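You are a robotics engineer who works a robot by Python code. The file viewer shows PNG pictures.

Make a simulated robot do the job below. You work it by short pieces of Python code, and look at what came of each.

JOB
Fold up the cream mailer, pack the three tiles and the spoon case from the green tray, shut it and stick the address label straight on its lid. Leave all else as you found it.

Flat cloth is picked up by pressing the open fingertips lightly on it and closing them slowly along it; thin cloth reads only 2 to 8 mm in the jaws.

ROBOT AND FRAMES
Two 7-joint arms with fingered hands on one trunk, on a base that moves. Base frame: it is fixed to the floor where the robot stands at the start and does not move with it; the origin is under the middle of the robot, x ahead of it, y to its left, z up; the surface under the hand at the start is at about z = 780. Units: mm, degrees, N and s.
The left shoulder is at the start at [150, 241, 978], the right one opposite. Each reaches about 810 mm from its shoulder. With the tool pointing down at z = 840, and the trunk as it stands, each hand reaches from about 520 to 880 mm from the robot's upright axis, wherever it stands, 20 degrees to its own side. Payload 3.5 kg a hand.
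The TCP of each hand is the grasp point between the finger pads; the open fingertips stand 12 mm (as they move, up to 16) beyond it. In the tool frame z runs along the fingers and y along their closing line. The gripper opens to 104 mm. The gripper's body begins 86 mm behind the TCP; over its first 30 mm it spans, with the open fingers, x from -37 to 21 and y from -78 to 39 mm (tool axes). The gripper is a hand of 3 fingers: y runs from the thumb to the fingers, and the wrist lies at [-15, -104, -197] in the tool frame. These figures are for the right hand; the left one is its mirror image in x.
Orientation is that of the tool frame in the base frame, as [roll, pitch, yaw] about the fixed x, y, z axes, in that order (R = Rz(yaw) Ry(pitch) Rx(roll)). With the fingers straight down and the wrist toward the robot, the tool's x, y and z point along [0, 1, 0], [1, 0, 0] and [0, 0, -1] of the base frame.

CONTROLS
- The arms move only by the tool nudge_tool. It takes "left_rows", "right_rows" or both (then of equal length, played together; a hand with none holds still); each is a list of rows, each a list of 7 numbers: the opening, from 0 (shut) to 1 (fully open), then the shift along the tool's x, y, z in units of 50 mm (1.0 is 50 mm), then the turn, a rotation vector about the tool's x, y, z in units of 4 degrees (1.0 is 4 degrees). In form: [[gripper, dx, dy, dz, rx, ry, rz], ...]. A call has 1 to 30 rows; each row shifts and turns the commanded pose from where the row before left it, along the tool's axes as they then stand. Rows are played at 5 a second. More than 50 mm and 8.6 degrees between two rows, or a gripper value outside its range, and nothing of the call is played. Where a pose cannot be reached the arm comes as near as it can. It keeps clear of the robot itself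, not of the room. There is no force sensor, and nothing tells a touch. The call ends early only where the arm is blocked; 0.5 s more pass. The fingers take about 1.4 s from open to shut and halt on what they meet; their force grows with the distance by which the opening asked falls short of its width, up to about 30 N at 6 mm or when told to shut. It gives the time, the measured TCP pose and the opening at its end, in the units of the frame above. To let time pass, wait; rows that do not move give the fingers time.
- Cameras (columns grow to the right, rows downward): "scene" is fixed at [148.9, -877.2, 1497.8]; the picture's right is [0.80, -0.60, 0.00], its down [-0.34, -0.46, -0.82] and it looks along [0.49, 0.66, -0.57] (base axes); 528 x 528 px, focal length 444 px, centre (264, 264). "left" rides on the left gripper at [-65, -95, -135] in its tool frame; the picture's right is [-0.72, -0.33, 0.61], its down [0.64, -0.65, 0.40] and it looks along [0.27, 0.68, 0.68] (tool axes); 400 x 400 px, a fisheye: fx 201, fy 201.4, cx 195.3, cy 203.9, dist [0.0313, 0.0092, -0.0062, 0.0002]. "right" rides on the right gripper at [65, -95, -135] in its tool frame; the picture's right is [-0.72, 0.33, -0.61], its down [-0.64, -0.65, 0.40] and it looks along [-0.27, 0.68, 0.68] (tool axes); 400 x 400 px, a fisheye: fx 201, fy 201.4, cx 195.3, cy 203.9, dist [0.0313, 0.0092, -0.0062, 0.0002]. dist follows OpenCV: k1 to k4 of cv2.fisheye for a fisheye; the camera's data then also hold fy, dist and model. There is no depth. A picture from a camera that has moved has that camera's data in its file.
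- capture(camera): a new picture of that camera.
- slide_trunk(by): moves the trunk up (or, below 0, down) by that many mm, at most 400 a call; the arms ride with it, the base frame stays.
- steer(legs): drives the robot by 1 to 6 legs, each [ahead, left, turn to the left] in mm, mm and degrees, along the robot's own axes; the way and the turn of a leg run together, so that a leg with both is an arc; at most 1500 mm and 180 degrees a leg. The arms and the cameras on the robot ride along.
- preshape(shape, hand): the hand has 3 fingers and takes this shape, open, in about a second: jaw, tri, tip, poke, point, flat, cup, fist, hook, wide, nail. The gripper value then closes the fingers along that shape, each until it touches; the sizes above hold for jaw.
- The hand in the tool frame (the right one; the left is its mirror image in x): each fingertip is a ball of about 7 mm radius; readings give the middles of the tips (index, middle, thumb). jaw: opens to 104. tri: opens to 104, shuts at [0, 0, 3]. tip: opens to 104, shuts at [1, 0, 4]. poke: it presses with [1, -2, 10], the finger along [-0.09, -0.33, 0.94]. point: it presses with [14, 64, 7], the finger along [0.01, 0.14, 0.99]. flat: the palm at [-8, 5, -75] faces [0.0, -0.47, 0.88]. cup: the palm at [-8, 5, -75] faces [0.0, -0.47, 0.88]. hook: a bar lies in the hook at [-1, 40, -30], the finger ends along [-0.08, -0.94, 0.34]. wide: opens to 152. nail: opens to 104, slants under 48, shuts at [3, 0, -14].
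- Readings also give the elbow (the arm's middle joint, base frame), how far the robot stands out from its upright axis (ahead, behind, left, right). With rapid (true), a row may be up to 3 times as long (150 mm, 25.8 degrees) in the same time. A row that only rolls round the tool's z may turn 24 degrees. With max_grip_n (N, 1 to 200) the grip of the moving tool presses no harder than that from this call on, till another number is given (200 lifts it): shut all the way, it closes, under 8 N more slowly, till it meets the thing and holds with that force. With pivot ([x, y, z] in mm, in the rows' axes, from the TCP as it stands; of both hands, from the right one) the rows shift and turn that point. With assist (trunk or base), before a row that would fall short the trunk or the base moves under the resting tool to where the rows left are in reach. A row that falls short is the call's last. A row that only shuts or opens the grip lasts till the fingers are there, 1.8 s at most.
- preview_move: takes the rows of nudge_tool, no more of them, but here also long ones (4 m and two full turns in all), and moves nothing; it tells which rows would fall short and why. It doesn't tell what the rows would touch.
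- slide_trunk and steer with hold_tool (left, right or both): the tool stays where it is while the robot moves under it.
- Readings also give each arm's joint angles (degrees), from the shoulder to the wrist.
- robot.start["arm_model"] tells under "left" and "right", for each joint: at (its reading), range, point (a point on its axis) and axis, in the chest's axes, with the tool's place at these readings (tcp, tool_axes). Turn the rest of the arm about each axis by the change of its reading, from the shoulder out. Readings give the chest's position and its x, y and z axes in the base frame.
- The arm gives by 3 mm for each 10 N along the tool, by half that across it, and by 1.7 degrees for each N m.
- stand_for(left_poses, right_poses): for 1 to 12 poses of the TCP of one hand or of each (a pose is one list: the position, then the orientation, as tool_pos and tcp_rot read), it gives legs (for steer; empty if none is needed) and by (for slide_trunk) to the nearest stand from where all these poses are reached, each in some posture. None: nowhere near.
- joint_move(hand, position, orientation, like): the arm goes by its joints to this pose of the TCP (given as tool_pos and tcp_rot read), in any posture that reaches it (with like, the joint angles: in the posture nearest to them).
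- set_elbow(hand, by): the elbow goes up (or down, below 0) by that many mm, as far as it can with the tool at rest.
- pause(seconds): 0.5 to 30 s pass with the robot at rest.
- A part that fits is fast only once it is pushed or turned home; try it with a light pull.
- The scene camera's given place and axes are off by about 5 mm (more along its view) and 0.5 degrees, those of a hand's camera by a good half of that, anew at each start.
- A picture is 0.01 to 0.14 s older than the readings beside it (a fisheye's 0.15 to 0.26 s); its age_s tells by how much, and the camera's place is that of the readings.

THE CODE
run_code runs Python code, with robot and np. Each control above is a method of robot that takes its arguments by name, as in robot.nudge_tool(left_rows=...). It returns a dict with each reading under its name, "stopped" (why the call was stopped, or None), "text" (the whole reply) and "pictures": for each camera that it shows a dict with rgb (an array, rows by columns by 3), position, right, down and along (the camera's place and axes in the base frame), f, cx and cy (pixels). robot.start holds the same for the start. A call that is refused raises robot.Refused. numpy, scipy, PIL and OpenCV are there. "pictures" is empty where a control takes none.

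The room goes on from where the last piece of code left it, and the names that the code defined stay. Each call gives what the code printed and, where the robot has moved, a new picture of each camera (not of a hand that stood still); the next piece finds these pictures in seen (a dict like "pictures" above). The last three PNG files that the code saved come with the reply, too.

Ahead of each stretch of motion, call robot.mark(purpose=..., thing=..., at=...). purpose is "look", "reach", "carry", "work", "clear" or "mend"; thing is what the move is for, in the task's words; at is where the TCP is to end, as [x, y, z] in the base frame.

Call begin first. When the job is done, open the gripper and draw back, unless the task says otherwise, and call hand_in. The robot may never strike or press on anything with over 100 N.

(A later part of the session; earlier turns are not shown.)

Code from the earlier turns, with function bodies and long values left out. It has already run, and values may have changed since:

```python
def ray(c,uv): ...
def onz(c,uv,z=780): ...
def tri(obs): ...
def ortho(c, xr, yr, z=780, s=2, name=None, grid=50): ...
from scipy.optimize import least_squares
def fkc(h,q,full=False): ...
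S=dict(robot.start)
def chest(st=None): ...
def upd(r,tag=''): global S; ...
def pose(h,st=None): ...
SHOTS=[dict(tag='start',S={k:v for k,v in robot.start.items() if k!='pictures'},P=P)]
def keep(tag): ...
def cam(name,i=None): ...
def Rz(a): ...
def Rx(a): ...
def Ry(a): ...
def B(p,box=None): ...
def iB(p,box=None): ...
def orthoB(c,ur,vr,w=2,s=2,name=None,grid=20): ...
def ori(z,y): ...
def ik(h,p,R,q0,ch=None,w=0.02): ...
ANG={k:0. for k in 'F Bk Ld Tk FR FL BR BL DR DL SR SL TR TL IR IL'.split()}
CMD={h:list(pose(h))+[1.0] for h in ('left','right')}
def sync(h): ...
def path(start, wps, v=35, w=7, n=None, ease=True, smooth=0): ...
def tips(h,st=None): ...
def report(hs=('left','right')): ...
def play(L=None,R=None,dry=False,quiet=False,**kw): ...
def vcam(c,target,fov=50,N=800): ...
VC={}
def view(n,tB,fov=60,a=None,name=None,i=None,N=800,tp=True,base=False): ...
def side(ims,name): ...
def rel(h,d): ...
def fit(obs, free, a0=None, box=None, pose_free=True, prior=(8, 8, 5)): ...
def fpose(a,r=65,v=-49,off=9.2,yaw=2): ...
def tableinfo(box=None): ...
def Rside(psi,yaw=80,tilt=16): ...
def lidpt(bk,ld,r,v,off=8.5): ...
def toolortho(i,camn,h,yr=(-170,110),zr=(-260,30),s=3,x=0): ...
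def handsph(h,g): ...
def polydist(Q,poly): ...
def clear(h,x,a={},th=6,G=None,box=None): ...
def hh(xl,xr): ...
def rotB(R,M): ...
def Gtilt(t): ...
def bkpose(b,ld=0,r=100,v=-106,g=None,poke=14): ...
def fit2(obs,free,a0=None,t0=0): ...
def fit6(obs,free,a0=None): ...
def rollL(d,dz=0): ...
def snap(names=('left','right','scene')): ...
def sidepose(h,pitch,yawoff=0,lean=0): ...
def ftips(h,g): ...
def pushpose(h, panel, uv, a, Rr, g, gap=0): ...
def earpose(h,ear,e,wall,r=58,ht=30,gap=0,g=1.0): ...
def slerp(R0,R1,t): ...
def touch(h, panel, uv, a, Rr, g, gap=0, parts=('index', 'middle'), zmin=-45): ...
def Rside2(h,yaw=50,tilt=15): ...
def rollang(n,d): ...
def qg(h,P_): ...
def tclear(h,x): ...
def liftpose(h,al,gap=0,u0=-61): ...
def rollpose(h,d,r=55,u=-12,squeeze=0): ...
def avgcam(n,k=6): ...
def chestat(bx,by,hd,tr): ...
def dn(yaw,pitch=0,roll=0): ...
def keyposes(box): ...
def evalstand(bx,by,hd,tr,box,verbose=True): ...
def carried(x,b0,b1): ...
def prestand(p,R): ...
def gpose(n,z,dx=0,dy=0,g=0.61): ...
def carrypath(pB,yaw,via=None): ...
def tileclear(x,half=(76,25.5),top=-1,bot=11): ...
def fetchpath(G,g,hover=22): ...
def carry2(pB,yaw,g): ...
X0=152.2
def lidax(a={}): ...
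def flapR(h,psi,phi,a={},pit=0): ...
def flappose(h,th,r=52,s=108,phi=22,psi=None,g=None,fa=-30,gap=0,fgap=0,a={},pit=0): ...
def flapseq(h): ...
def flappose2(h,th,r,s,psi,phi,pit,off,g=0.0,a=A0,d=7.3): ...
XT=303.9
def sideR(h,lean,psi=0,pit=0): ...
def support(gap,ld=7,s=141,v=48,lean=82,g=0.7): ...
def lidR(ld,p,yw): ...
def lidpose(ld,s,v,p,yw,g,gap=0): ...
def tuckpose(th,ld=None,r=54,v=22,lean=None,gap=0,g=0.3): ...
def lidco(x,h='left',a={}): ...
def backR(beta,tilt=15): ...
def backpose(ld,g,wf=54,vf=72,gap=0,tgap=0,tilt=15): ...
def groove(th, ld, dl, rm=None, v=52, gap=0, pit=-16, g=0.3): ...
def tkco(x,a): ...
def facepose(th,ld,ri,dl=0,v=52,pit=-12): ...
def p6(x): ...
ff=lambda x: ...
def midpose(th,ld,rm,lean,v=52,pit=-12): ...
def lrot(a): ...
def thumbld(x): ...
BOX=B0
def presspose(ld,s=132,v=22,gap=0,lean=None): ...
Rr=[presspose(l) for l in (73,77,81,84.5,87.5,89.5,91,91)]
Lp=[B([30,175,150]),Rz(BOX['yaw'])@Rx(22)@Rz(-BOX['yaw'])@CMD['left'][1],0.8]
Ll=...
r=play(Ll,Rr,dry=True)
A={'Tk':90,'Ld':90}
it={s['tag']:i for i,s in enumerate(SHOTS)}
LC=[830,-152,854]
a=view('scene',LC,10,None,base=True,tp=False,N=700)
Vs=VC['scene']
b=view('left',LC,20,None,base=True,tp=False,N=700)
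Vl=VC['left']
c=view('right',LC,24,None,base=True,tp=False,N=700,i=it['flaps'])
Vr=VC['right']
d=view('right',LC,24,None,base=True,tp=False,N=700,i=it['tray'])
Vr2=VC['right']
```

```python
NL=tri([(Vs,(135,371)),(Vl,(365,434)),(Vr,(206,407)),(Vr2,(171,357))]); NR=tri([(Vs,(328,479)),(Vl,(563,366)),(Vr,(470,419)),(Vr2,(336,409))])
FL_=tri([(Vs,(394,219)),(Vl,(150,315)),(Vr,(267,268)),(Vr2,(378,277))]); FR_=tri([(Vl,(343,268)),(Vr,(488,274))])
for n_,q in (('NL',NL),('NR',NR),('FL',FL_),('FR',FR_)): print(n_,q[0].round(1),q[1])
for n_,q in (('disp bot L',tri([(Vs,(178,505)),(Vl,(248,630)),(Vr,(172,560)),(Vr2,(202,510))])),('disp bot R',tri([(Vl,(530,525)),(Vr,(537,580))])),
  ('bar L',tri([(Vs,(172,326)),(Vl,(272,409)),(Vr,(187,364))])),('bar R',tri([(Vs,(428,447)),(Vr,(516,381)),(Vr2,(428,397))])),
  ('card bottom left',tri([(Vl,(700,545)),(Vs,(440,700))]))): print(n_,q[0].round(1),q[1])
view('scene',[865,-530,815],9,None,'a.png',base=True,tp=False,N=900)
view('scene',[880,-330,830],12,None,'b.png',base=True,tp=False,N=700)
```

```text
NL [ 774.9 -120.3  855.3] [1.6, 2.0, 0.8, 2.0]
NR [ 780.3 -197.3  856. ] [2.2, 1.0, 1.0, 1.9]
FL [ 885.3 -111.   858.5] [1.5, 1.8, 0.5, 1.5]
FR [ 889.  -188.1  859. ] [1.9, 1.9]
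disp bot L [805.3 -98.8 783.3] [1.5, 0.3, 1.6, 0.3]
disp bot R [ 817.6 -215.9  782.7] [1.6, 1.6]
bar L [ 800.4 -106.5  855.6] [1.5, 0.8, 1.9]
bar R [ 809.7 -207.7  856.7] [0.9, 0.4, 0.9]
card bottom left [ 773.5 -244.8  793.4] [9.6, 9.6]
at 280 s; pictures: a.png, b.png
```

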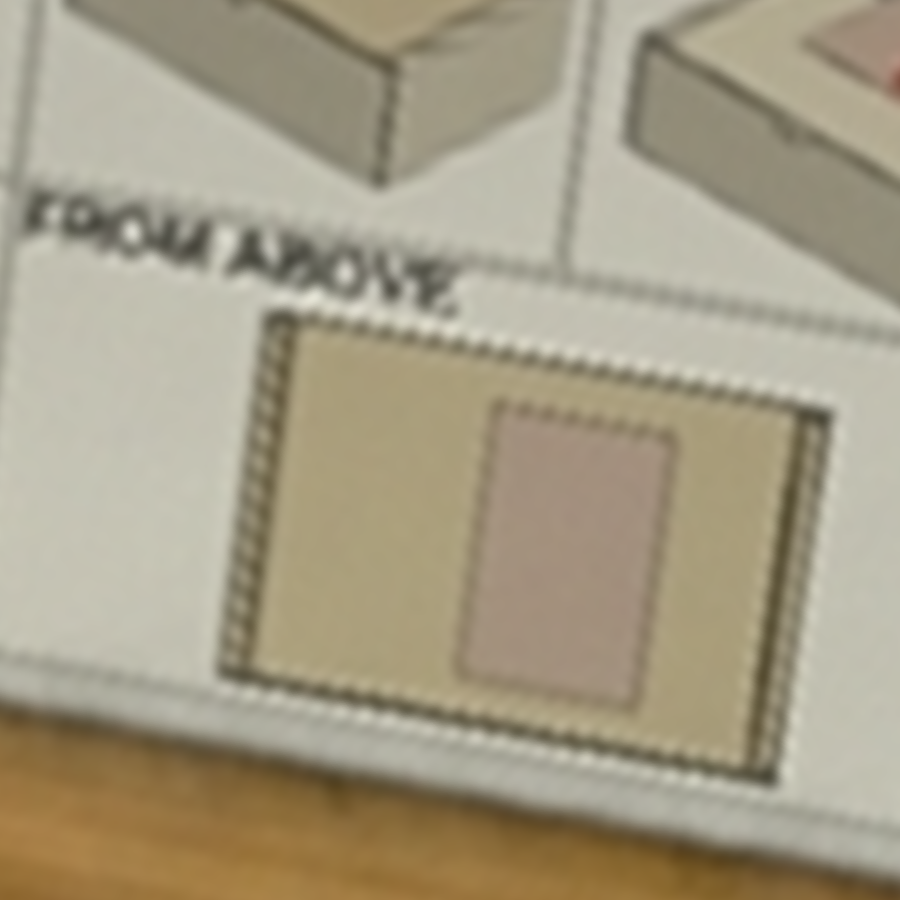

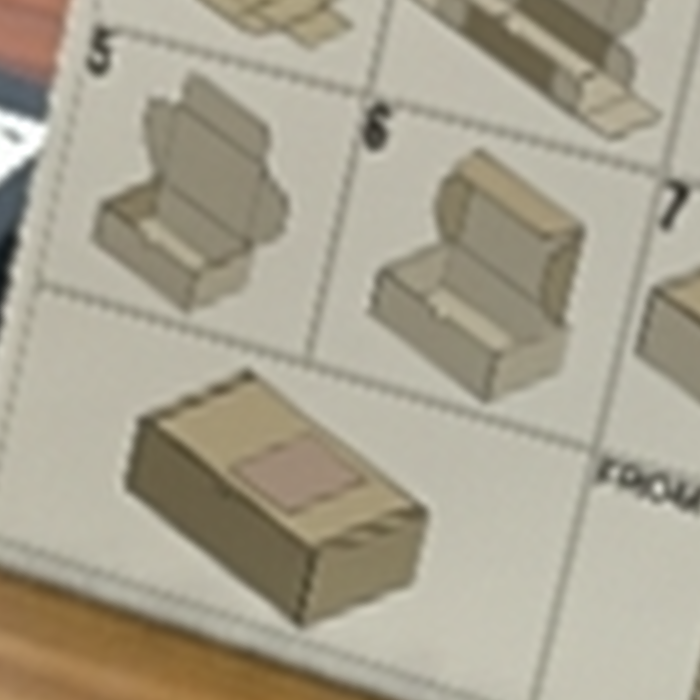

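```python
a=view('left',[-20,60,60],55,None); b=view('right',[-30,-20,70],80,None)
obs=[('left',(541,624),'floor',(-78.5,117,0)),('left',(153,560),'floor',(77.5,117,0)),('left',(120,443),'Ld',(X0,105.3,0)),('left',(565,510),'Ld',(XT,105.3,0)),('left',(274,82),'Ld',(X0,-105.3,0)),
     ('right',(664,341),'Ld',(X0,-105.3,0)),('right',(515,600),'Ld',(XT,-105.3,0)),('right',(150,330),'Ld',(XT,105.3,0)),('right',(505,648),'floor',(-78.5,-116,0)),('right',(135,343),'F',(-153.5,113.6,0)),('right',(522,632),'F',(-153.5,-113.6,0)),('left',(592,545),'F',(-153.5,113.6,0))]
bx,A=fit(obs,['Ld','F','Bk'],{'Ld':90,'Bk':90},prior=(10,10,5)); print(bx)
BOX=bx; ANG.update({k:float(A[k]) for k in('Ld','F','Bk')})
LY=5.0; LE=np.array([777.6,-158.8,855.8])
def labR(yaw,p): return Rz(yaw)@Ry(p)@ori([1,0,0],[0,0,-1])
GL=[LE+Rz(LY)@[8,2.5,0],labR(LY,4),0.0]
PL=[B([-47,-15.5,108]),labR(BOX['yaw'],17),0.0]
print(np.round(labR(0,0),2))
LPRESS=[B([45,5,90]),sideR('left',0,0,25),0.2]
r=robot.stand_for(right_poses=[p6(GL),p6(PL),p6([PL[0]-PL[1][:,2]*35,PL[1]])],left_poses=[p6(LPRESS)]); print(r['text'])
r=robot.stand_for(right_poses=[p6(GL)]); print(r['text'])
for st in ((-84.5,-226.7,9.9,0),(-84.5,-226.7,9.9,60),(-40,-150,10,80),(-40,-100,10,150),(-20,-60,5,180),(-30,0,0,200)):
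    ch=chestat(*st); out=[]
    for x in (GL,PL):
        best=min((ik('right',x[0],x[1],q0,ch) for q0 in ([78,10,-86,78,80,-50,-100],[60,0,-60,60,0,-40,-90],[60,0,-60,60,90,-40,-160],[50,20,-30,60,-60,40,0])),key=lambda t:t[1])
        wr=x[0]+x[1]@[-15,-104,-197]; out.append((best[0].round().astype(int).tolist(),round(best[1]),round(np.linalg.norm(wr-ch[0]-ch[1]@[20,-240.5,0])),round(np.linalg.norm((wr-ch[0])[:2]))))
    print(st,out)
```

```text
shift [-2.6 -1.6  1.2] {'Ld': 88.7, 'F': 85.3, 'Bk': 91.0} res [2.1 0.6 2.7 2.2 1.3 0.7 0.4 2.5 2.5 5.1 0.8 4.1]
{'o': array([429.9182396, -49.7014364, 781.7      ]), 'yaw': np.float64(9.483042006821638)}
[[ 0.  0.  1.]
 [-1.  0.  0.]
 [ 0. -1.  0.]]
legs: [[75.0, -75.0, 0.0], [0.0, 0.0, 15.0]]
by: -200.0
legs: [[150.0, 0.0, 0.0]]
by: -200.0
(-84.5, -226.7, 9.9, 0) [([107, -1, -79, 41, 40, -61, -126], 0, 564, 551), ([127, -8, -86, 110, 73, -103, -65], 0, 380, 217)]
(-84.5, -226.7, 9.9, 60) [([97, -14, -54, 11, 20, -45, -139], 5, 589, 574), ([115, -7, -93, 109, 63, -99, -66], 0, 386, 239)]
(-40, -150, 10, 80) [([102, 16, -100, 63, 44, -54, -108], 0, 526, 536), ([111, 1, -95, 129, 61, -106, -54], 0, 302, 175)]
(-40, -100, 10, 150) [([91, 16, -103, 50, 43, -40, -110], 0, 551, 567), ([94, 13, -103, 133, 43, -104, -60], 0, 285, 195)]
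(-20, -60, 5, 180) [([86, 10, -105, 41, 45, -33, -114], 0, 563, 563), ([55, 18, -81, 134, 13, -115, -96], 0, 279, 189)]
(-30, 0, 0, 200) [([75, -3, -60, 12, 40, -24, -160], 12, 596, 593), ([54, 28, -82, 135, 14, -102, -101], 0, 277, 221)]
at 280 s; pictures: scene
```

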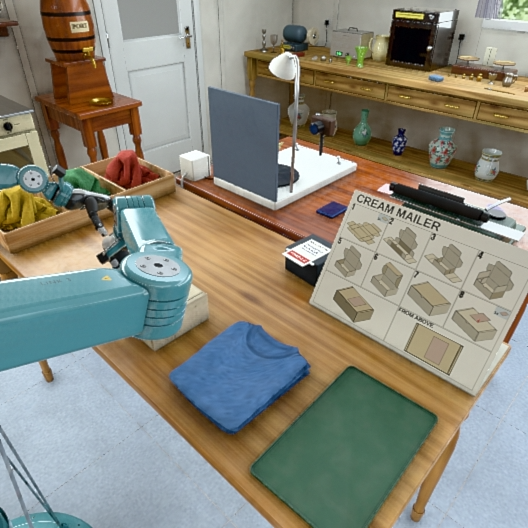

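```python
robot.mark(purpose='reach',thing='address label on its dispenser',at=GL[0].tolist())
r=upd(robot.steer(legs=[[62,-82,15]],hold_tool='both')); print(r['stopped'],r['robot x, y, heading'],r['stands out']); report()
if not r['stopped']:
    r=upd(robot.slide_trunk(by=-190,hold_tool='both')); print(r['text'])
sync('left'); sync('right')
```

```text
None [-1.6, -288.0, 24.2] [647.0, 240.0, 530.0, 373.0]
left B [ 37.7 175.6 147.6] err [ 1.4 -0.  -2.4] rot [-0.   0.  -0.1] w 85.0 q [61, 52, -69, 81, 106, -36, 32]
   tips tool [[-5.1, 48.1, 4.1], [11.1, 48.4, 3.5], [0.0, -50.4, 2.7]] B [[84.7, 183.0, 137.7], [79.2, 191.9, 125.3], [-8.9, 159.4, 158.1]]
right B [-47.7  -1.5 133.5] err [ 0.7 -3.4  1.6] rot [ 0.1  0.  -0. ] w 32.2 q [77, 20, -89, 102, 58, -52, 10]
   tips tool [[6.3, 23.0, 4.4], [-10.9, 23.3, 3.4], [0.2, -24.2, 2.1]] B [[-52.9, 21.7, 128.4], [-35.9, 21.6, 131.6], [-48.2, -25.6, 131.3]]
t: 286.7
left_tool_pos: [437.4, 128.1, 930.7]
left_tcp_rot: [-157.6, 51.3, 133.9]
left_width: 85.0
left_shape: jaw
left_fingertips: [[-5.1, 48.1, 4.1], [11.1, 48.4, 3.5], [0.0, -50.4, 2.7]]
left_joint angles: [87.7, 67.7, -61.1, 108.8, 100.0, -51.1, 61.9]
left_elbow: [28.4, 284.4, 998.6]
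right_tool_pos: [382.3, -59.0, 914.8]
right_tcp_rot: [179.8, 7.5, -171.8]
right_width: 32.2
right_shape: jaw
right_fingertips: [[6.3, 23.0, 4.4], [-10.9, 23.3, 3.4], [0.2, -24.2, 2.1]]
right_joint angles: [104.4, 19.5, -71.0, 118.4, 74.7, -75.8, 22.7]
right_elbow: [512.8, -399.5, 1023.4]
trunk travel left (down, up): [-132.0, 622.0]
robot x, y, heading: [-1.5, -288.0, 24.2]
stands out: [647.0, 240.0, 581.0, 378.0]
chest position: [97.3, -242.7, 1038.0]
chest axes: [[0.8683, 0.3964, -0.2981], [-0.4153, 0.9097, 0.0], [0.2712, 0.1237, 0.9545]]
at 287 s; pictures: scene, right, left
```

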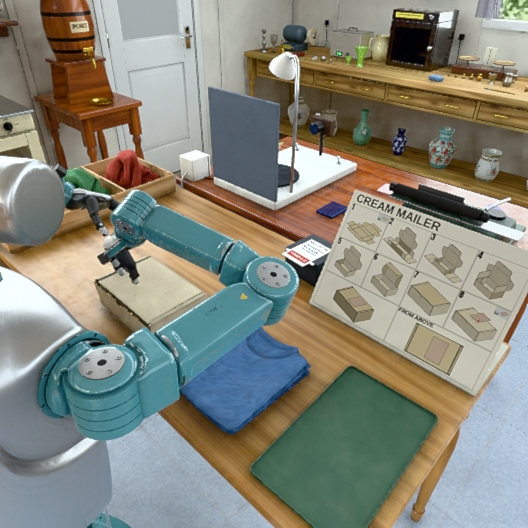

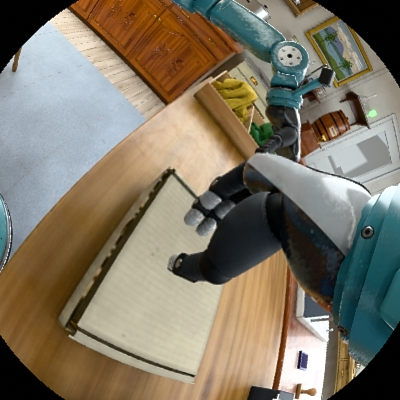

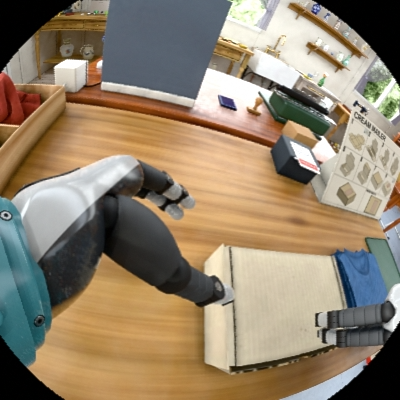

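```python
GP=[GL[0]-GL[1][:,2]*48+[0,0,1],GL[1],0.26]
R0=CMD['right'][1]
Rr=path(CMD['right'],[(np.array([500,-95,945.]),slerp(R0,GP[1],0.4),0.3),(np.array([640,-150,915.]),slerp(R0,GP[1],0.85),0.3),GP],v=30,w=8,smooth=1)
q=np.array(S['right_joint angles']); cp,cR=chest()
for x in Rr+[GL]:
    q,e=ik('right',x[0],x[1],q); pts=fkc('right',q,True)[2]@cR.T+cp
    print(x[0].round(0),clear('right',x,th=25),tclear('right',x),hh(CMD['left'],x),q.round().astype(int).tolist(),round(e),'elbow',pts[3].round(0))
play(None,Rr+[GL],dry=True)
back=path(GL,[(GL[0]-GL[1][:,2]*100+[0,0,25],None,None),(B([20,-40,150]),slerp(GL[1],PL[1],0.7),None),PL,(PL[0]-PL[1][:,2]*35,None,None)],v=60)
play(None,Rr[1::2]+[GL]+back,dry=True)
```

```text
[395. -63. 918.]  125 thumb-middle 101 [106, 20, -71, 116, 77, -77, 18] 0 elbow [ 513. -400. 1034.]
[413. -68. 923.]  127 thumb-middle 105 [108, 19, -72, 113, 80, -80, 9] 0 elbow [ 512. -395. 1047.]
[434. -75. 928.]  130 thumb-middle 111 [111, 18, -73, 109, 82, -84, 1] 0 elbow [ 510. -392. 1058.]
[454. -81. 933.]  133 thumb-middle 119 [113, 17, -74, 106, 83, -87, -8] 0 elbow [ 508. -389. 1069.]
[475. -87. 939.]  136 thumb-middle 130 [115, 17, -75, 103, 84, -89, -16] 0 elbow [ 506. -386. 1078.]
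[496. -94. 942.]  138 thumb-middle 143 [117, 16, -77, 101, 83, -92, -23] 0 elbow [ 505. -384. 1086.]
[ 517. -102.  941.]  135 thumb-middle 157 [118, 16, -80, 100, 82, -93, -31] 0 elbow [ 504. -386. 1090.]
[ 539. -110.  937.]  129 thumb-palm2 167 [118, 17, -83, 100, 79, -94, -38] 0 elbow [ 505. -389. 1091.]
[ 560. -119.  932.]  123 thumb-palm2 181 [119, 18, -86, 100, 76, -94, -44] 0 elbow [ 505. -393. 1092.]
[ 582. -127.  927.]  116 thumb-palm2 198 [119, 19, -89, 101, 73, -93, -51] 0 elbow [ 506. -399. 1092.]
[ 604. -136.  923.]  108 thumb-palm2 217 [119, 21, -92, 102, 69, -93, -57] 0 elbow [ 508. -406. 1092.]
[ 626. -144.  917.]  96 thumb-wrist 230 [120, 22, -96, 102, 64, -91, -62] 0 elbow [ 509. -414. 1090.]
[ 649. -150.  909.]  82 thumb-wrist 232 [119, 23, -100, 102, 59, -89, -67] 0 elbow [ 511. -421. 1086.]
[ 674. -153.  896.]  67 thumb-wrist 234 [118, 24, -103, 100, 55, -85, -72] 0 elbow [ 512. -425. 1079.]
[ 699. -156.  882.]  50 thumb-wrist 239 [117, 25, -106, 97, 51, -81, -75] 0 elbow [ 514. -427. 1071.]
[ 722. -158.  869.]  35 thumb-wrist 246 [115, 25, -109, 94, 47, -77, -79] 0 elbow [ 515. -428. 1063.]
[ 738. -160.  860.] table[middle]25 25 thumb-wrist 253 [114, 25, -110, 91, 45, -75, -81] 0 elbow [ 515. -428. 1057.]
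[ 785. -156.  856.]  26 index-wrist 270 [112, 22, -110, 78, 47, -67, -88] 0 elbow [ 515. -415. 1048.]
preview 18 rows: every row is in reach
right fingertips at the last pose, as now bent (base frame): [[789.0, -160.0, 831.0], [788.0, -143.0, 831.0], [791.0, -154.0, 878.0]]
preview 18 rows: every row is in reach
right fingertips at the last pose, as now bent (base frame): [[352.0, -83.0, 876.0], [350.0, -67.0, 876.0], [364.0, -75.0, 921.0]]
at 287 s; pictures: scene
```

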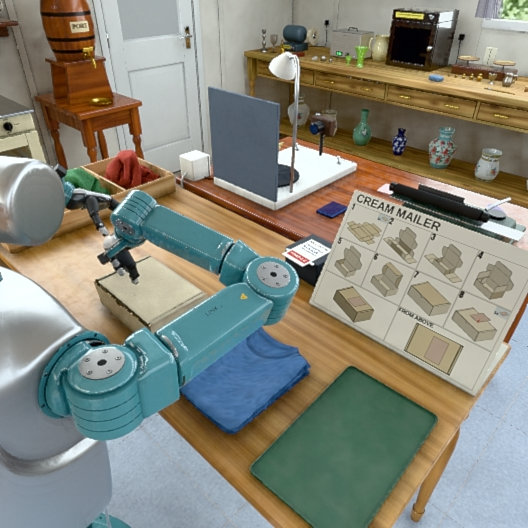

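```python
GL=[LE+Rz(LY)@[8,0,0],labR(LY,4),0.0]; GP=[GL[0]-GL[1][:,2]*45+[0,0,0],GL[1],0.3]
Rr=path(CMD['right'],[(np.array([500,-95,940.]),slerp(R0,GP[1],0.4),None),(np.array([640,-150,908.]),slerp(R0,GP[1],0.85),None),(GP[0],GP[1],None)],v=30,w=8,smooth=1)
play(None,Rr); print(pose('right')[0],tips('right').round(1))
snap()
a=view('right',[810,-157,850],55,None,base=True,N=800); Vr=VC['right']; b=view('left',[790,-157,850],22,None,base=True,N=800); Vl=VC['left']
side([a,b],'a.png'); c=view('scene',[790,-157,850],11,None,'b.png',base=True,N=800); Vs=VC['scene']
```

```text
["right joints allow a turn about the tool's z of: [290.0, -130.0]"]
right B [ 289.8 -160.2   78.1] err [1.4 2.  0.9] rot [-0.1 -0.3  0.2] w 32.2 q [114, 25, -110, 91, 45, -74, -81]
   tips tool [[6.3, 23.0, 4.4], [-10.9, 23.3, 3.4], [0.2, -24.2, 2.1]] B [[292.3, -166.8, 54.9], [292.5, -149.6, 54.6], [293.5, -160.7, 102.1]]
[ 742.2 -160.   859.8] [[ 745.7 -166.1  836.6]
 [ 743.1 -149.   836.3]
 [ 745.9 -159.8  883.8]]
at 291 s; pictures: scene, right, a.png, b.png
```

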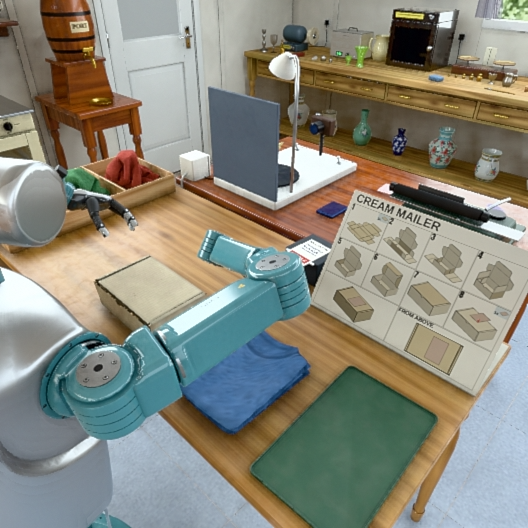

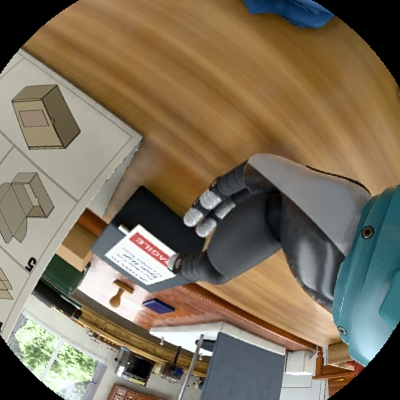

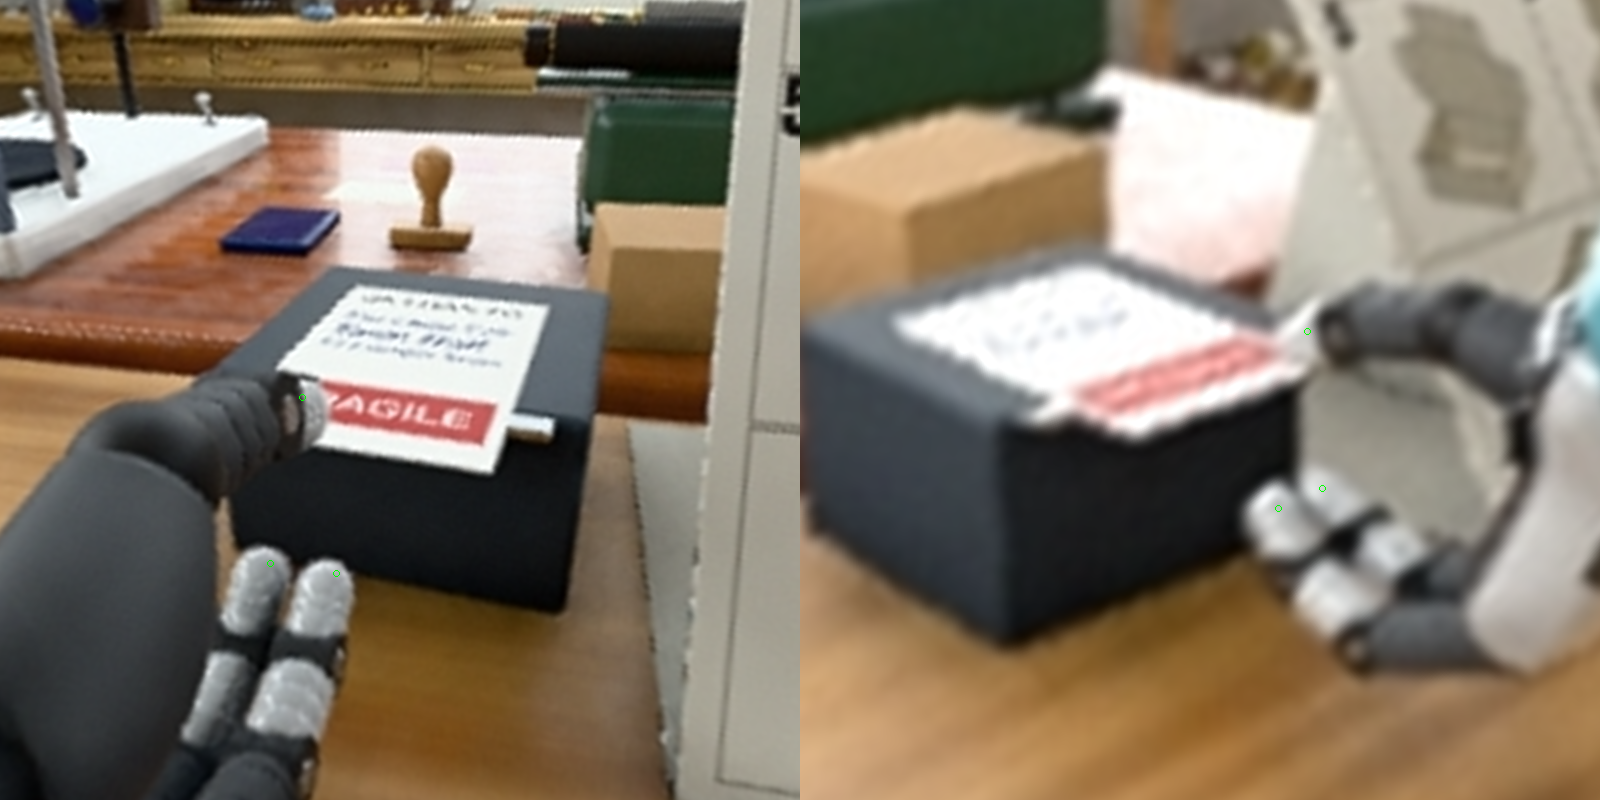

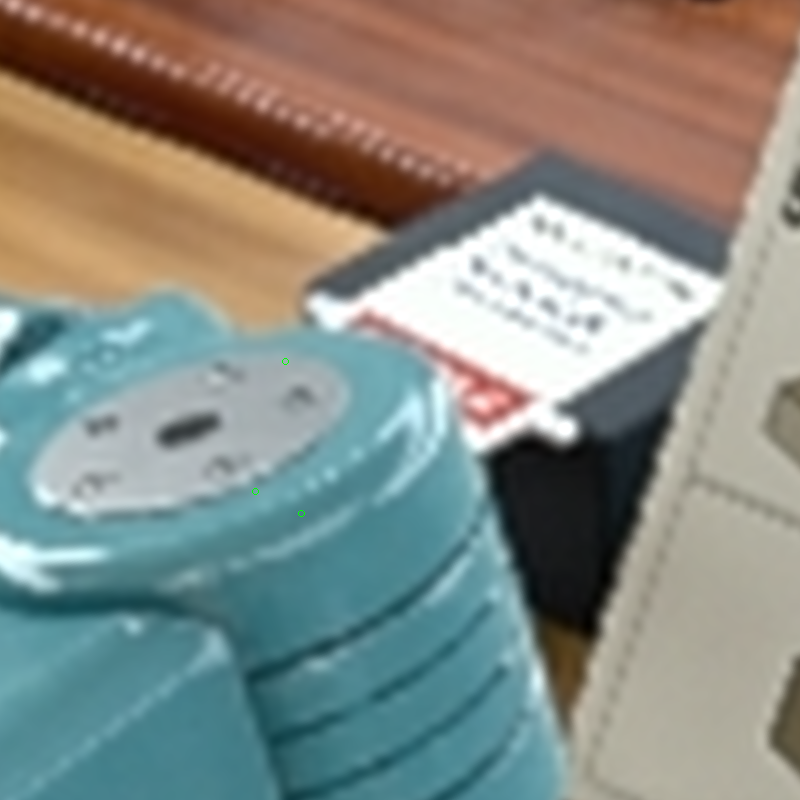

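```python
keep('prelabel')
avgcam('scene',4)
Vs0=vcam(cam('scene',it['shut']),np.array(LC,float),10,700); Vl0=vcam(cam('left',it['shut']),np.array(LC,float),20,700)
for z in (854,856,858):
    P4=[onz(Vr,p,z) for p in ((494,473),(549,305),(356,285),(330,450))]; print(z,[p.round(1).tolist() for p in P4],'len',np.linalg.norm(P4[0]-P4[1]).round(1),'wid',np.linalg.norm(P4[2]-P4[1]).round(1))
print('NR',tri([(Vr,(494,473)),(Vl0,(563,366)),(Vs0,(328,479))]))
print('FL',tri([(Vr,(356,285)),(Vl0,(150,315)),(Vs0,(394,219))]))
print('FR',tri([(Vr,(549,305)),(Vl0,(343,268))]))
print('barR',tri([(Vr,(551,430)),(Vs0,(428,447))]), 'dispR',onz(Vr,(564,612),780.7))
ortho(cam('right'),(750,920),(-240,-80),856,5,'a.png',grid=20)
```

```text
854 [[776.2, -196.0, 854.0], [894.0, -185.0, 854.0], [886.8, -107.5, 854.0], [770.6, -152.9, 854.0]] len 118.4 wid 77.8
856 [[773.3, -196.7, 856.0], [889.0, -185.9, 856.0], [881.8, -109.8, 856.0], [767.8, -154.4, 856.0]] len 116.2 wid 76.4
858 [[770.3, -197.4, 858.0], [883.9, -186.8, 858.0], [876.9, -112.1, 858.0], [765.0, -155.8, 858.0]] len 114.0 wid 74.9
NR (array([ 779.31655037, -196.21955893,  853.80742906]), [1.8, 1.7, 0.7])
FL (array([ 885.43699145, -110.4962807 ,  856.5973021 ]), [2.6, 1.1, 2.4])
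FR (array([ 885.87433009, -186.45870598,  857.73107795]), [0.5, 0.5])
barR (array([ 813.50765777, -202.68439488,  849.42270066]), [1.9, 1.9]) dispR [ 812.53023745 -214.10490226  780.7       ]
at 291 s; pictures: a.png
```

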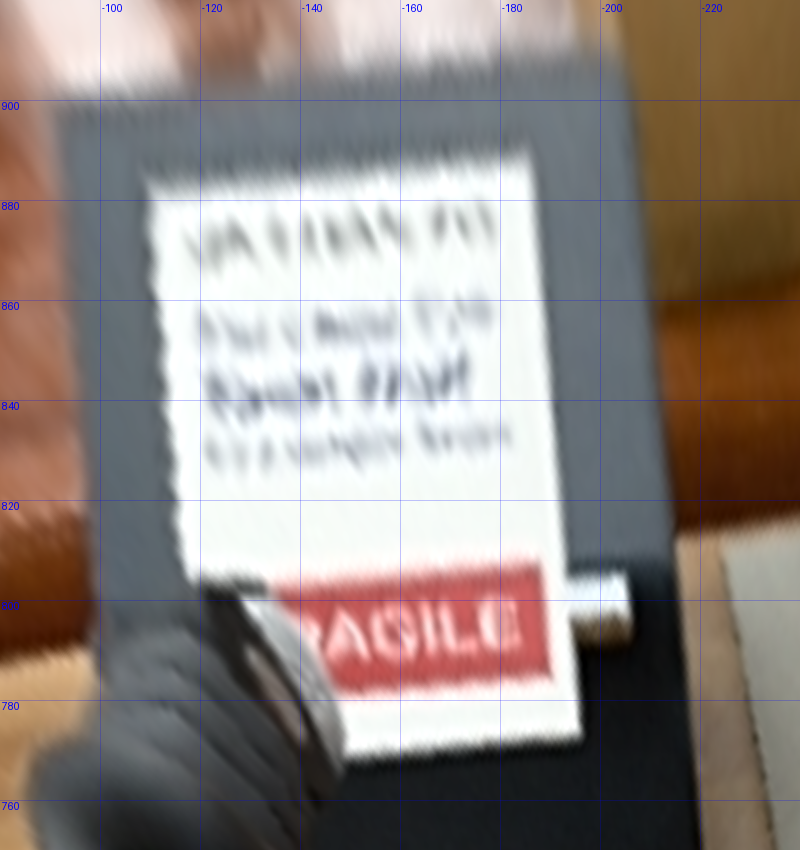

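```python
GL=[np.array([782.2,-159.3,853.6]),labR(5.1,3),0.3]
Rr=path(CMD['right'],[(GL[0]-GL[1][:,2]*14,GL[1],0.22),(GL[0],GL[1],0.16)],n=4)+[[GL[0],GL[1],0.0]]
play(None,Rr); print(pose('right')[0],tips('right').round(1))
snap()
a=view('right',[810,-157,850],60,None,base=True,N=800); b=view('left',[800,-157,850],18,None,base=True,N=800)
side([a,b],'a.png')
```

```text
["right joints allow a turn about the tool's z of: [120.0, -120.0]"]
right B [ 331.5 -164.8   74.1] err [1.8 1.7 2.2] rot [0.1 0.  0. ] w 0.7 q [112, 23, -110, 80, 45, -68, -86]
   tips tool [[5.1, 2.7, 3.4], [-10.9, 3.5, 2.1], [-0.3, -6.1, 1.6]] B [[334.3, -170.1, 71.2], [334.2, -154.0, 70.5], [333.4, -164.6, 80.1]]
[ 784.  -157.6  855.8] [[ 787.7 -162.4  852.9]
 [ 784.9 -146.6  852.2]
 [ 785.9 -157.1  861.8]]
at 293 s; pictures: scene, right, a.png
```

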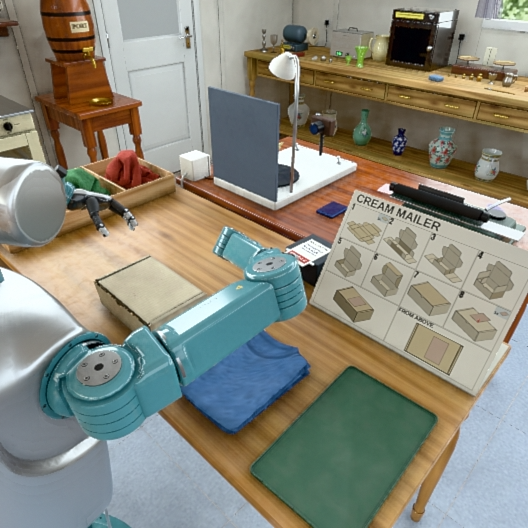

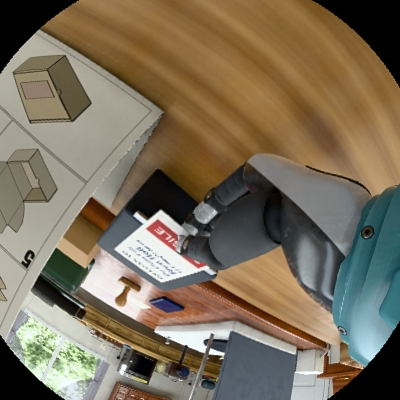

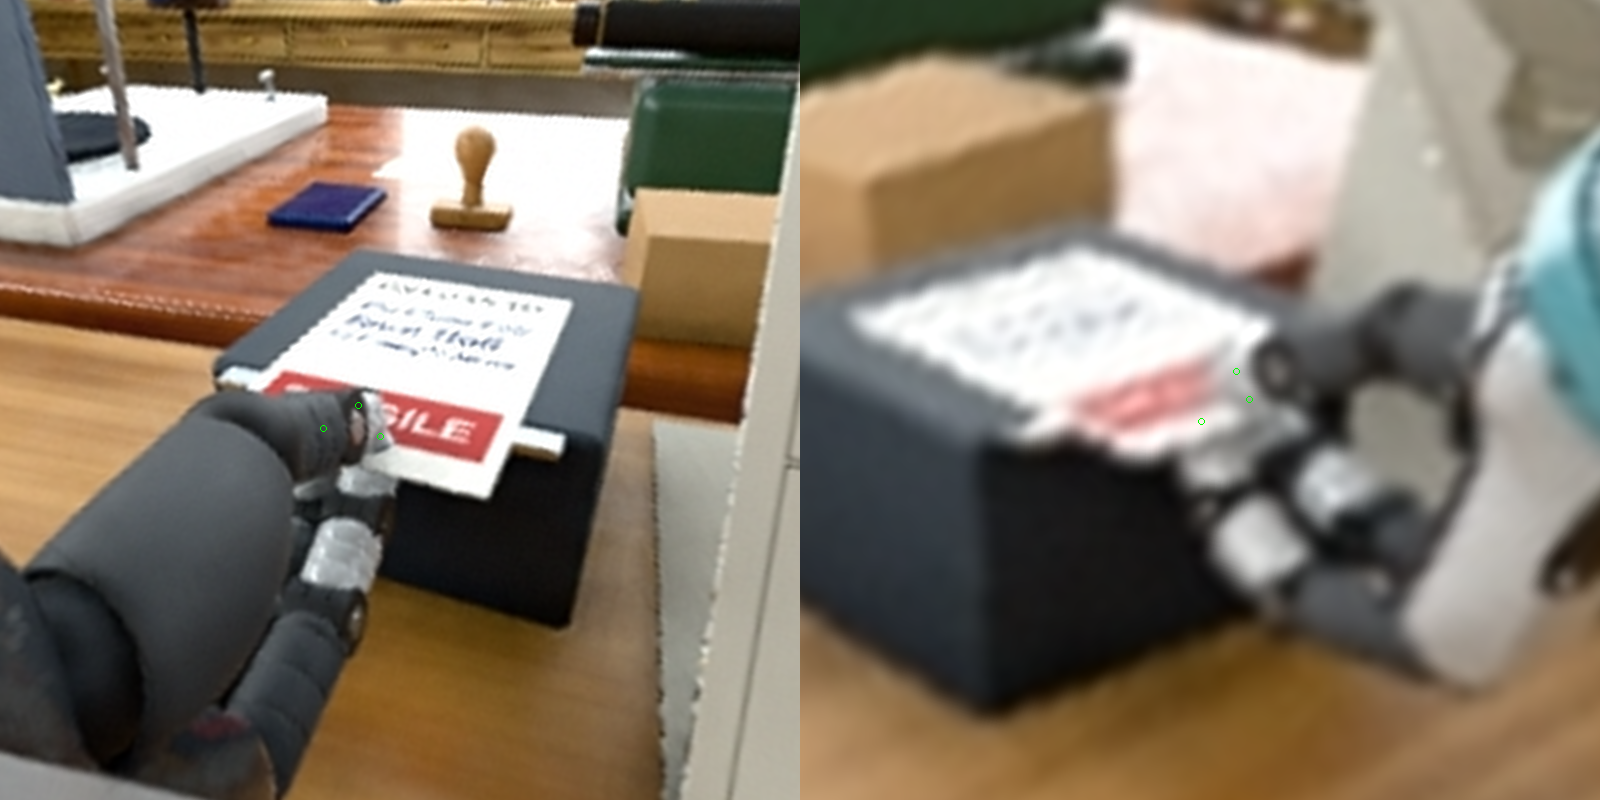

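```python
PL=[B([-47,-18,108]),labR(BOX['yaw'],17),0.0]
robot.mark(purpose='carry',thing='address label onto the lid',at=PL[0].tolist())
ax=Rz(5.1)[:,0]; p0=CMD['right'][0].copy()
play(None,[[p0-ax*d+[0,0,h],CMD['right'][1],0.0] for d,h in ((4,1),(11,3),(22,6),(35,9))]); print(pose('right')[0])
snap()
a=view('right',[790,-157,850],60,None,base=True,N=800); b=view('left',[790,-157,850],20,None,base=True,N=800)
side([a,b],'a.png')
```

```text
["right joints allow a turn about the tool's z of: [290.0, -130.0]"]
right B [ 296.  -162.5   79.6] err [ 1.3  1.2 -1.3] rot [-0.   0.2 -0.1] w 0.1 q [114, 25, -109, 90, 44, -74, -82]
   tips tool [[5.0, 3.4, 2.6], [-13.0, 4.0, 3.2], [0.3, -5.1, 1.8]] B [[298.0, -167.7, 76.1], [299.9, -149.8, 75.4], [298.0, -162.9, 84.6]]
[ 748.6 -161.2  861.3]
at 294 s; pictures: scene, right, a.png
```

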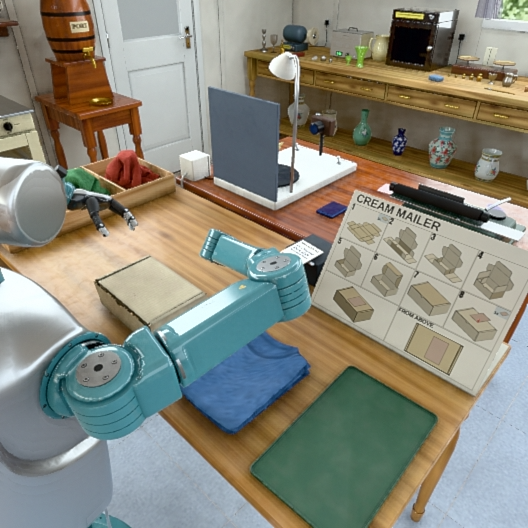

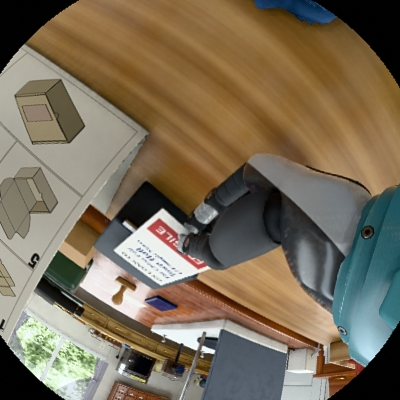

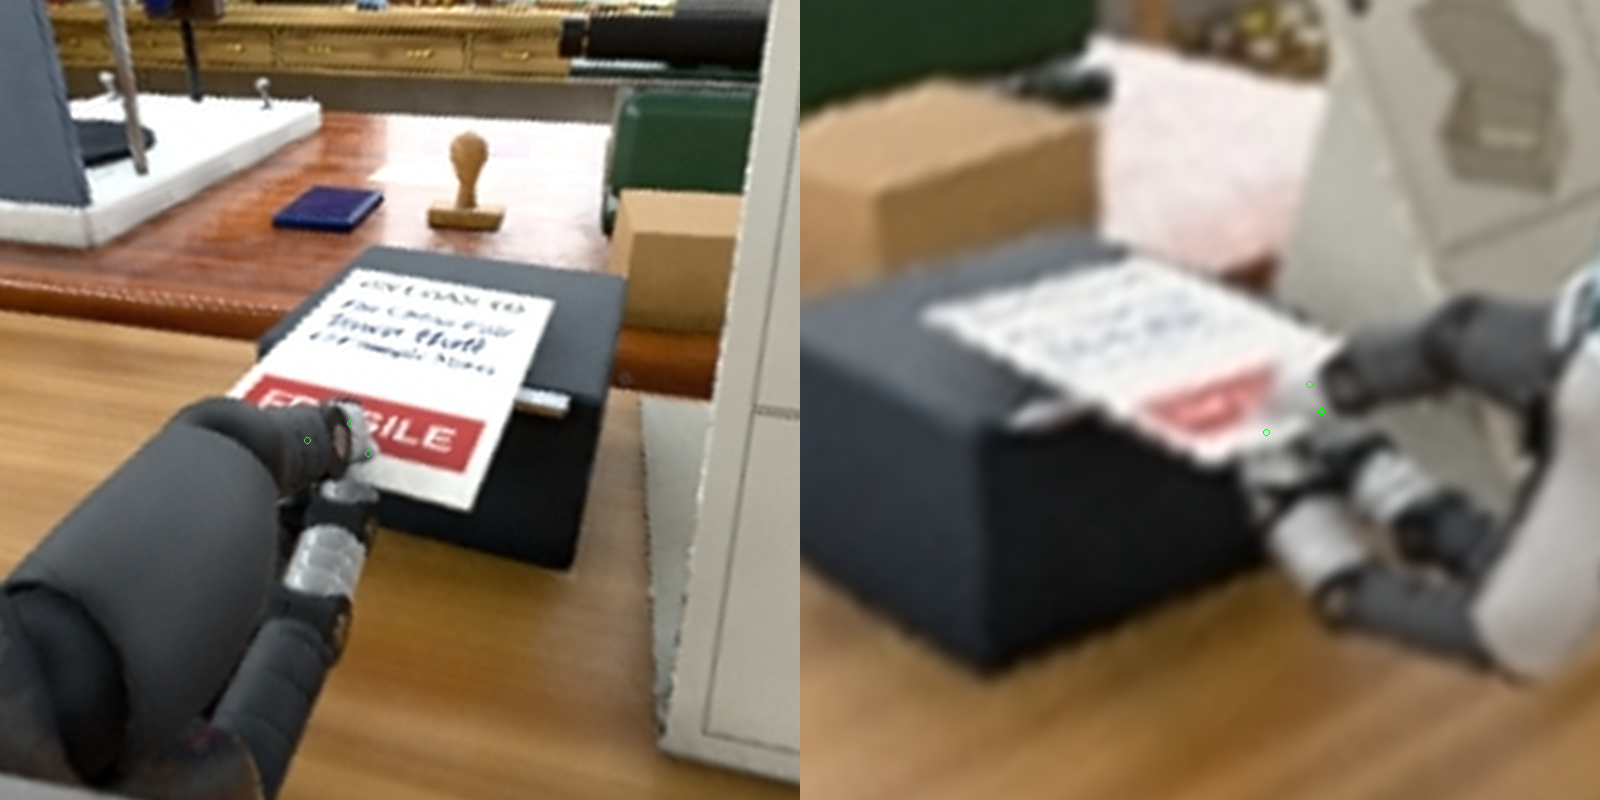

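```python
HV=[B([-47,-18,136]),labR(BOX['yaw'],16),0.0]
R0=CMD['right'][1]
Rr=path(CMD['right'],[(np.array([690,-158,900.]),slerp(R0,HV[1],0.15),None),(np.array([600,-135,950.]),slerp(R0,HV[1],0.4),None),(B([0,-30,156]),slerp(R0,HV[1],0.9),None),HV],v=30,smooth=1)
print([clear('right',x,th=18) for x in Rr])
r=play(None,Rr,dry=True)
if 'every row' in r['text']:
    play(None,Rr); snap()
    a=view('left',[0,-10,100],55,None,N=900); Vl=VC['left']; b=view('right',[5,-18,100],65,None,N=900); Vr=VC['right']
    side([a,b],'a.png'); view('scene',[0,-10,100],17,None,'b.png',N=900); Vs=VC['scene']
```

```text
['', '', '', '', '', '', '', '', '', '', '', '', '', '', '']
preview 15 rows: every row is in reach
right fingertips at the last pose, as now bent (base frame): [[390.0, -78.0, 912.0], [387.0, -60.0, 912.0], [391.0, -73.0, 921.0]]
["right joints allow a turn about the tool's z of: [50.0, -40.0]"]
right B [-45.1 -16.1 134.9] err [ 1.6  2.2 -1.1] rot [ 0.2 -0.2  0. ] w 0.1 q [129, -10, -94, 112, 81, -102, -45]
   tips tool [[5.6, 3.6, 3.4], [-11.3, 4.0, 1.5], [0.3, -5.1, 1.8]] B [[-42.8, -21.7, 130.5], [-44.7, -4.8, 130.7], [-42.0, -16.4, 139.3]]
at 298 s; pictures: scene, right, a.png, b.png
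```

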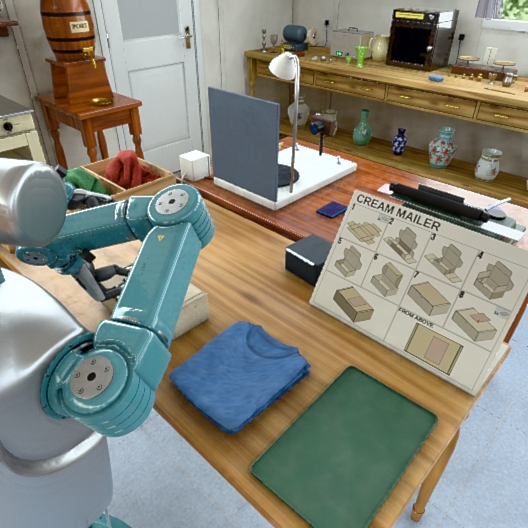

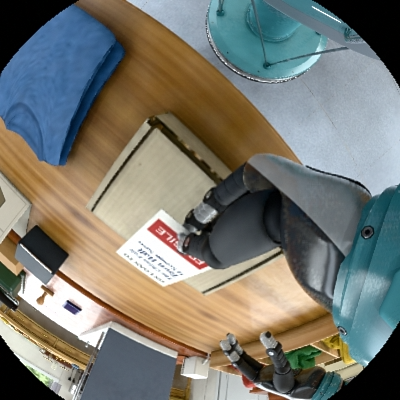

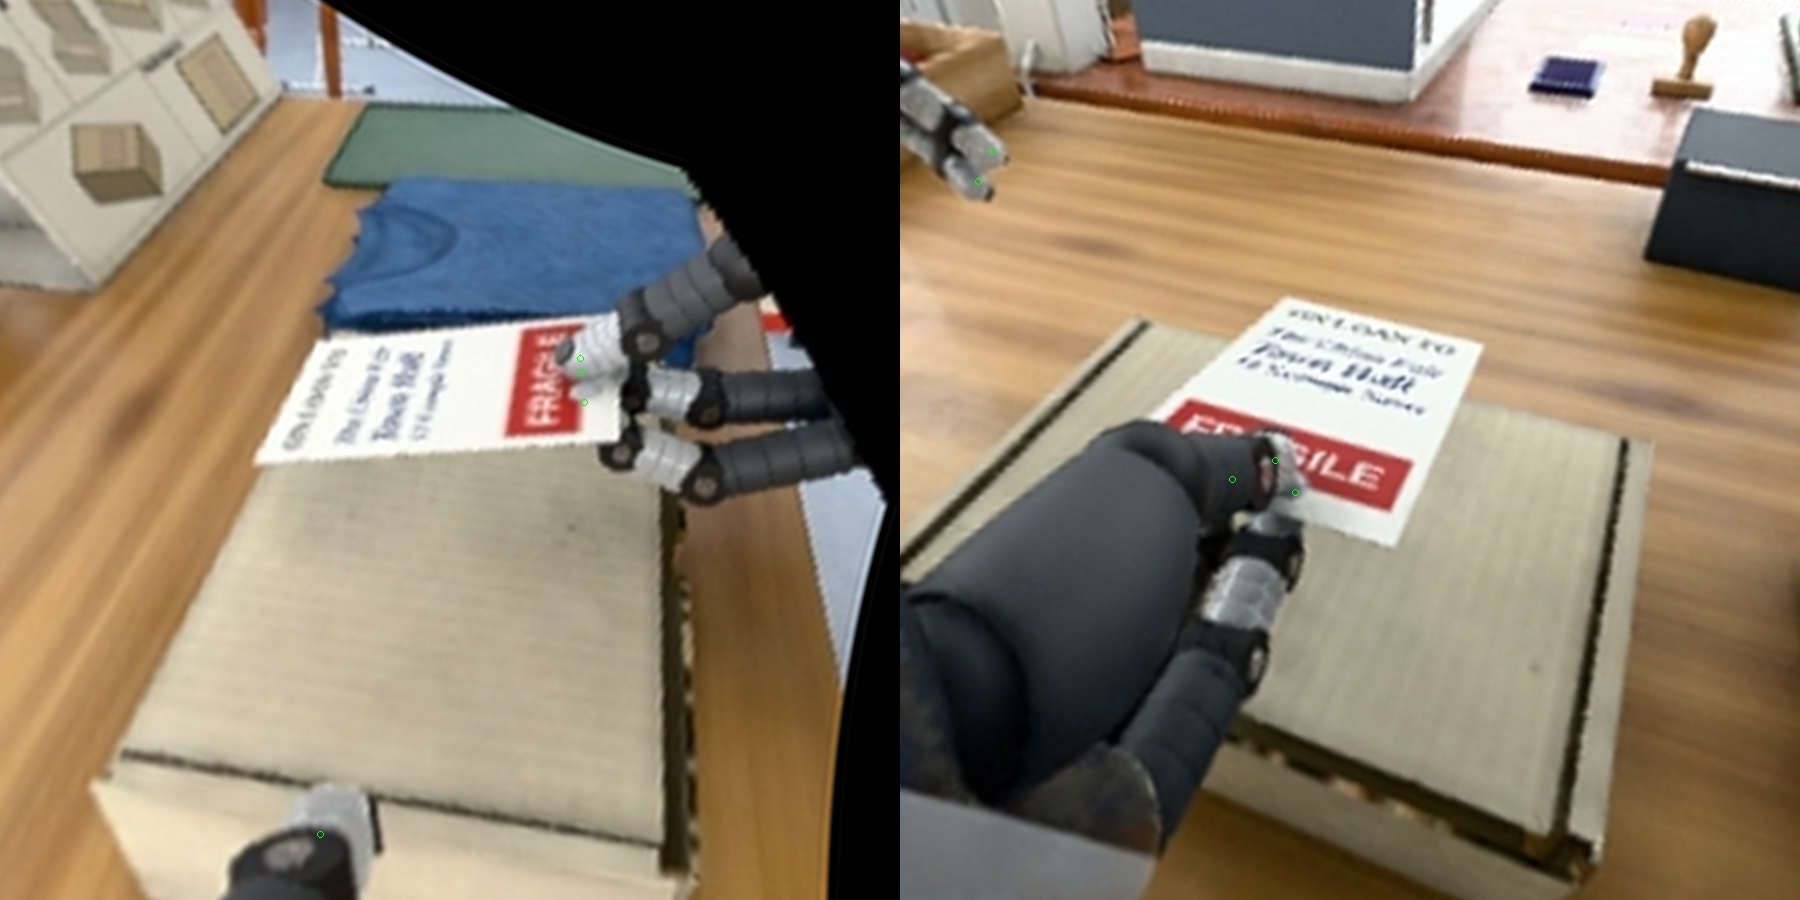

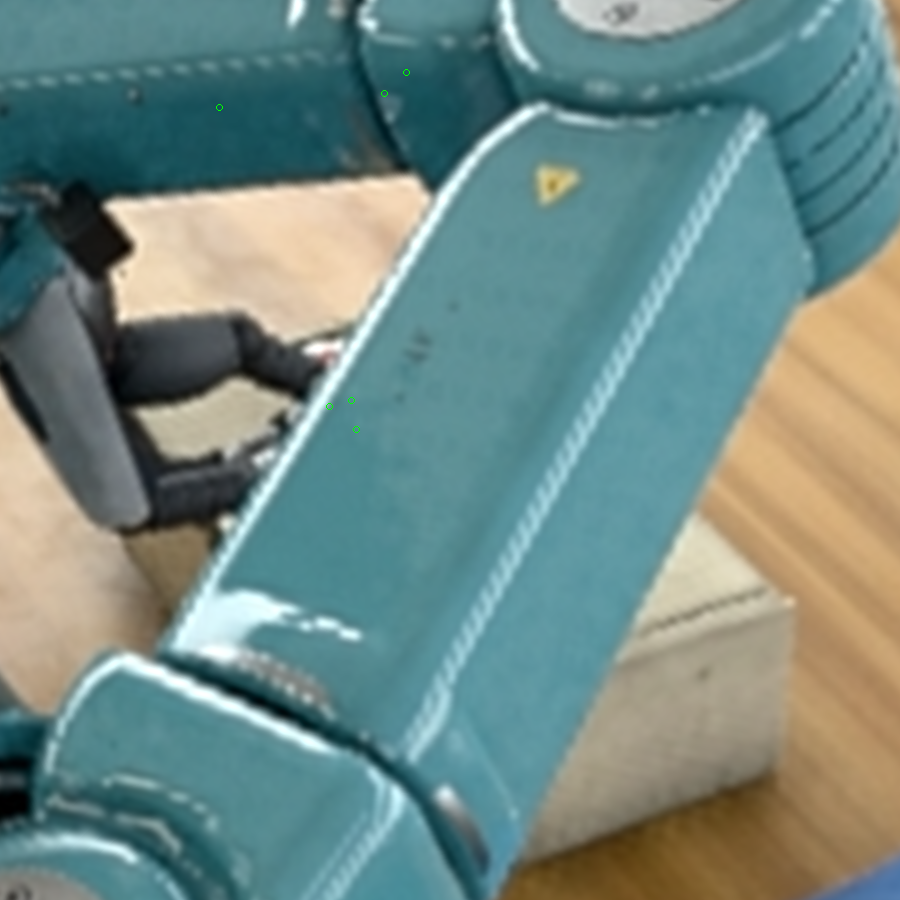

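```python
keep('hover')
def fitrect(obs,L,W,x0,free=False):
    # obs: (cam,px,(a,b)) corner signs; pose in the box frame
    def pts(x,ab):
        l,w=(x[6],x[7]) if free else (L,W)
        return x[:3]+Rz(x[5])@Ry(x[4])@Rx(x[3])@np.array([ab[0]*l/2,ab[1]*w/2,0])
    def res(x): return np.concatenate([np.cross(B(pts(x,ab))-c['position'],ray(c,px)) for c,px,ab in obs])
    s=least_squares(res,list(x0)+([L,W] if free else [])); print('pose',s.x.round(1),'res',np.linalg.norm(s.fun.reshape(-1,3),axis=1).round(1)); return s.x
oL=[(Vl,(255,464),(1,1)),(Vl,(318,340),(1,-1)),(Vl,(617,312),(-1,-1)),(Vl,(618,441),(-1,1)),(Vr,(386,297),(1,1)),(Vr,(584,343),(1,-1)),(Vr,(495,547),(-1,-1))]
xl_=fitrect(oL,114,76,[0,-18,125,0,8,0],True)
fitrect(oL[:4],114,76,[0,-18,125,0,8,0])
xr_=fitrect(oL[4:]+oL[3:4],114,76,[0,-18,125,0,8,0])
oB=[(Vl,(127,745),(1,1)),(Vl,(661,840),(-1,1)),(Vr,(251,322),(1,1)),(Vr,(720,438),(1,-1)),(Vr,(648,838),(-1,-1))]
xb=fitrect(oB,154,211,[0,0,78,0,0,0],True)
for nm,c,pp_ in (('left',Vl,[(127,745),(661,840),(660,500),(262,470),(325,342)]),('right',Vr,[(251,322),(720,438),(648,838),(340,712),(20,548)])):
    print(nm,[iB(onz(c,p,781.7+78.5)).round(1)[:2].tolist() for p in pp_])
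side([orthoB(cam('left'),(-100,100),(-135,135),78.5,3),orthoB(cam('right'),(-100,100),(-135,135),78.5,3)],'a.png')
```

```text
pose [  1.4 -12.3 126.8   1.9  10.9   2.  113.7  76.3] res [0.4 0.1 0.4 0.4 0.1 0.1 0.8]
pose [  1.8 -13.3 126.1   1.3  11.2   1.9] res [0.1 0.1 0.1 0.1]
pose [  1.6 -12.3 126.5   2.4  10.7   2. ] res [0.3 0.3 0.3 0.4]
pose [ -3.    0.8  73.7   0.4  -2.    0.  148.7 209.8] res [0.4 1.  0.5 0.3 0.8]
left [[70.6, 106.9], [-75.6, 108.2], [-76.7, -20.3], [72.9, -10.9], [74.6, -101.7]]
right [[69.0, 104.4], [68.3, -103.7], [-81.1, -103.0], [-80.2, -19.2], [-68.9, 104.5]]
at 298 s; pictures: a.png
```

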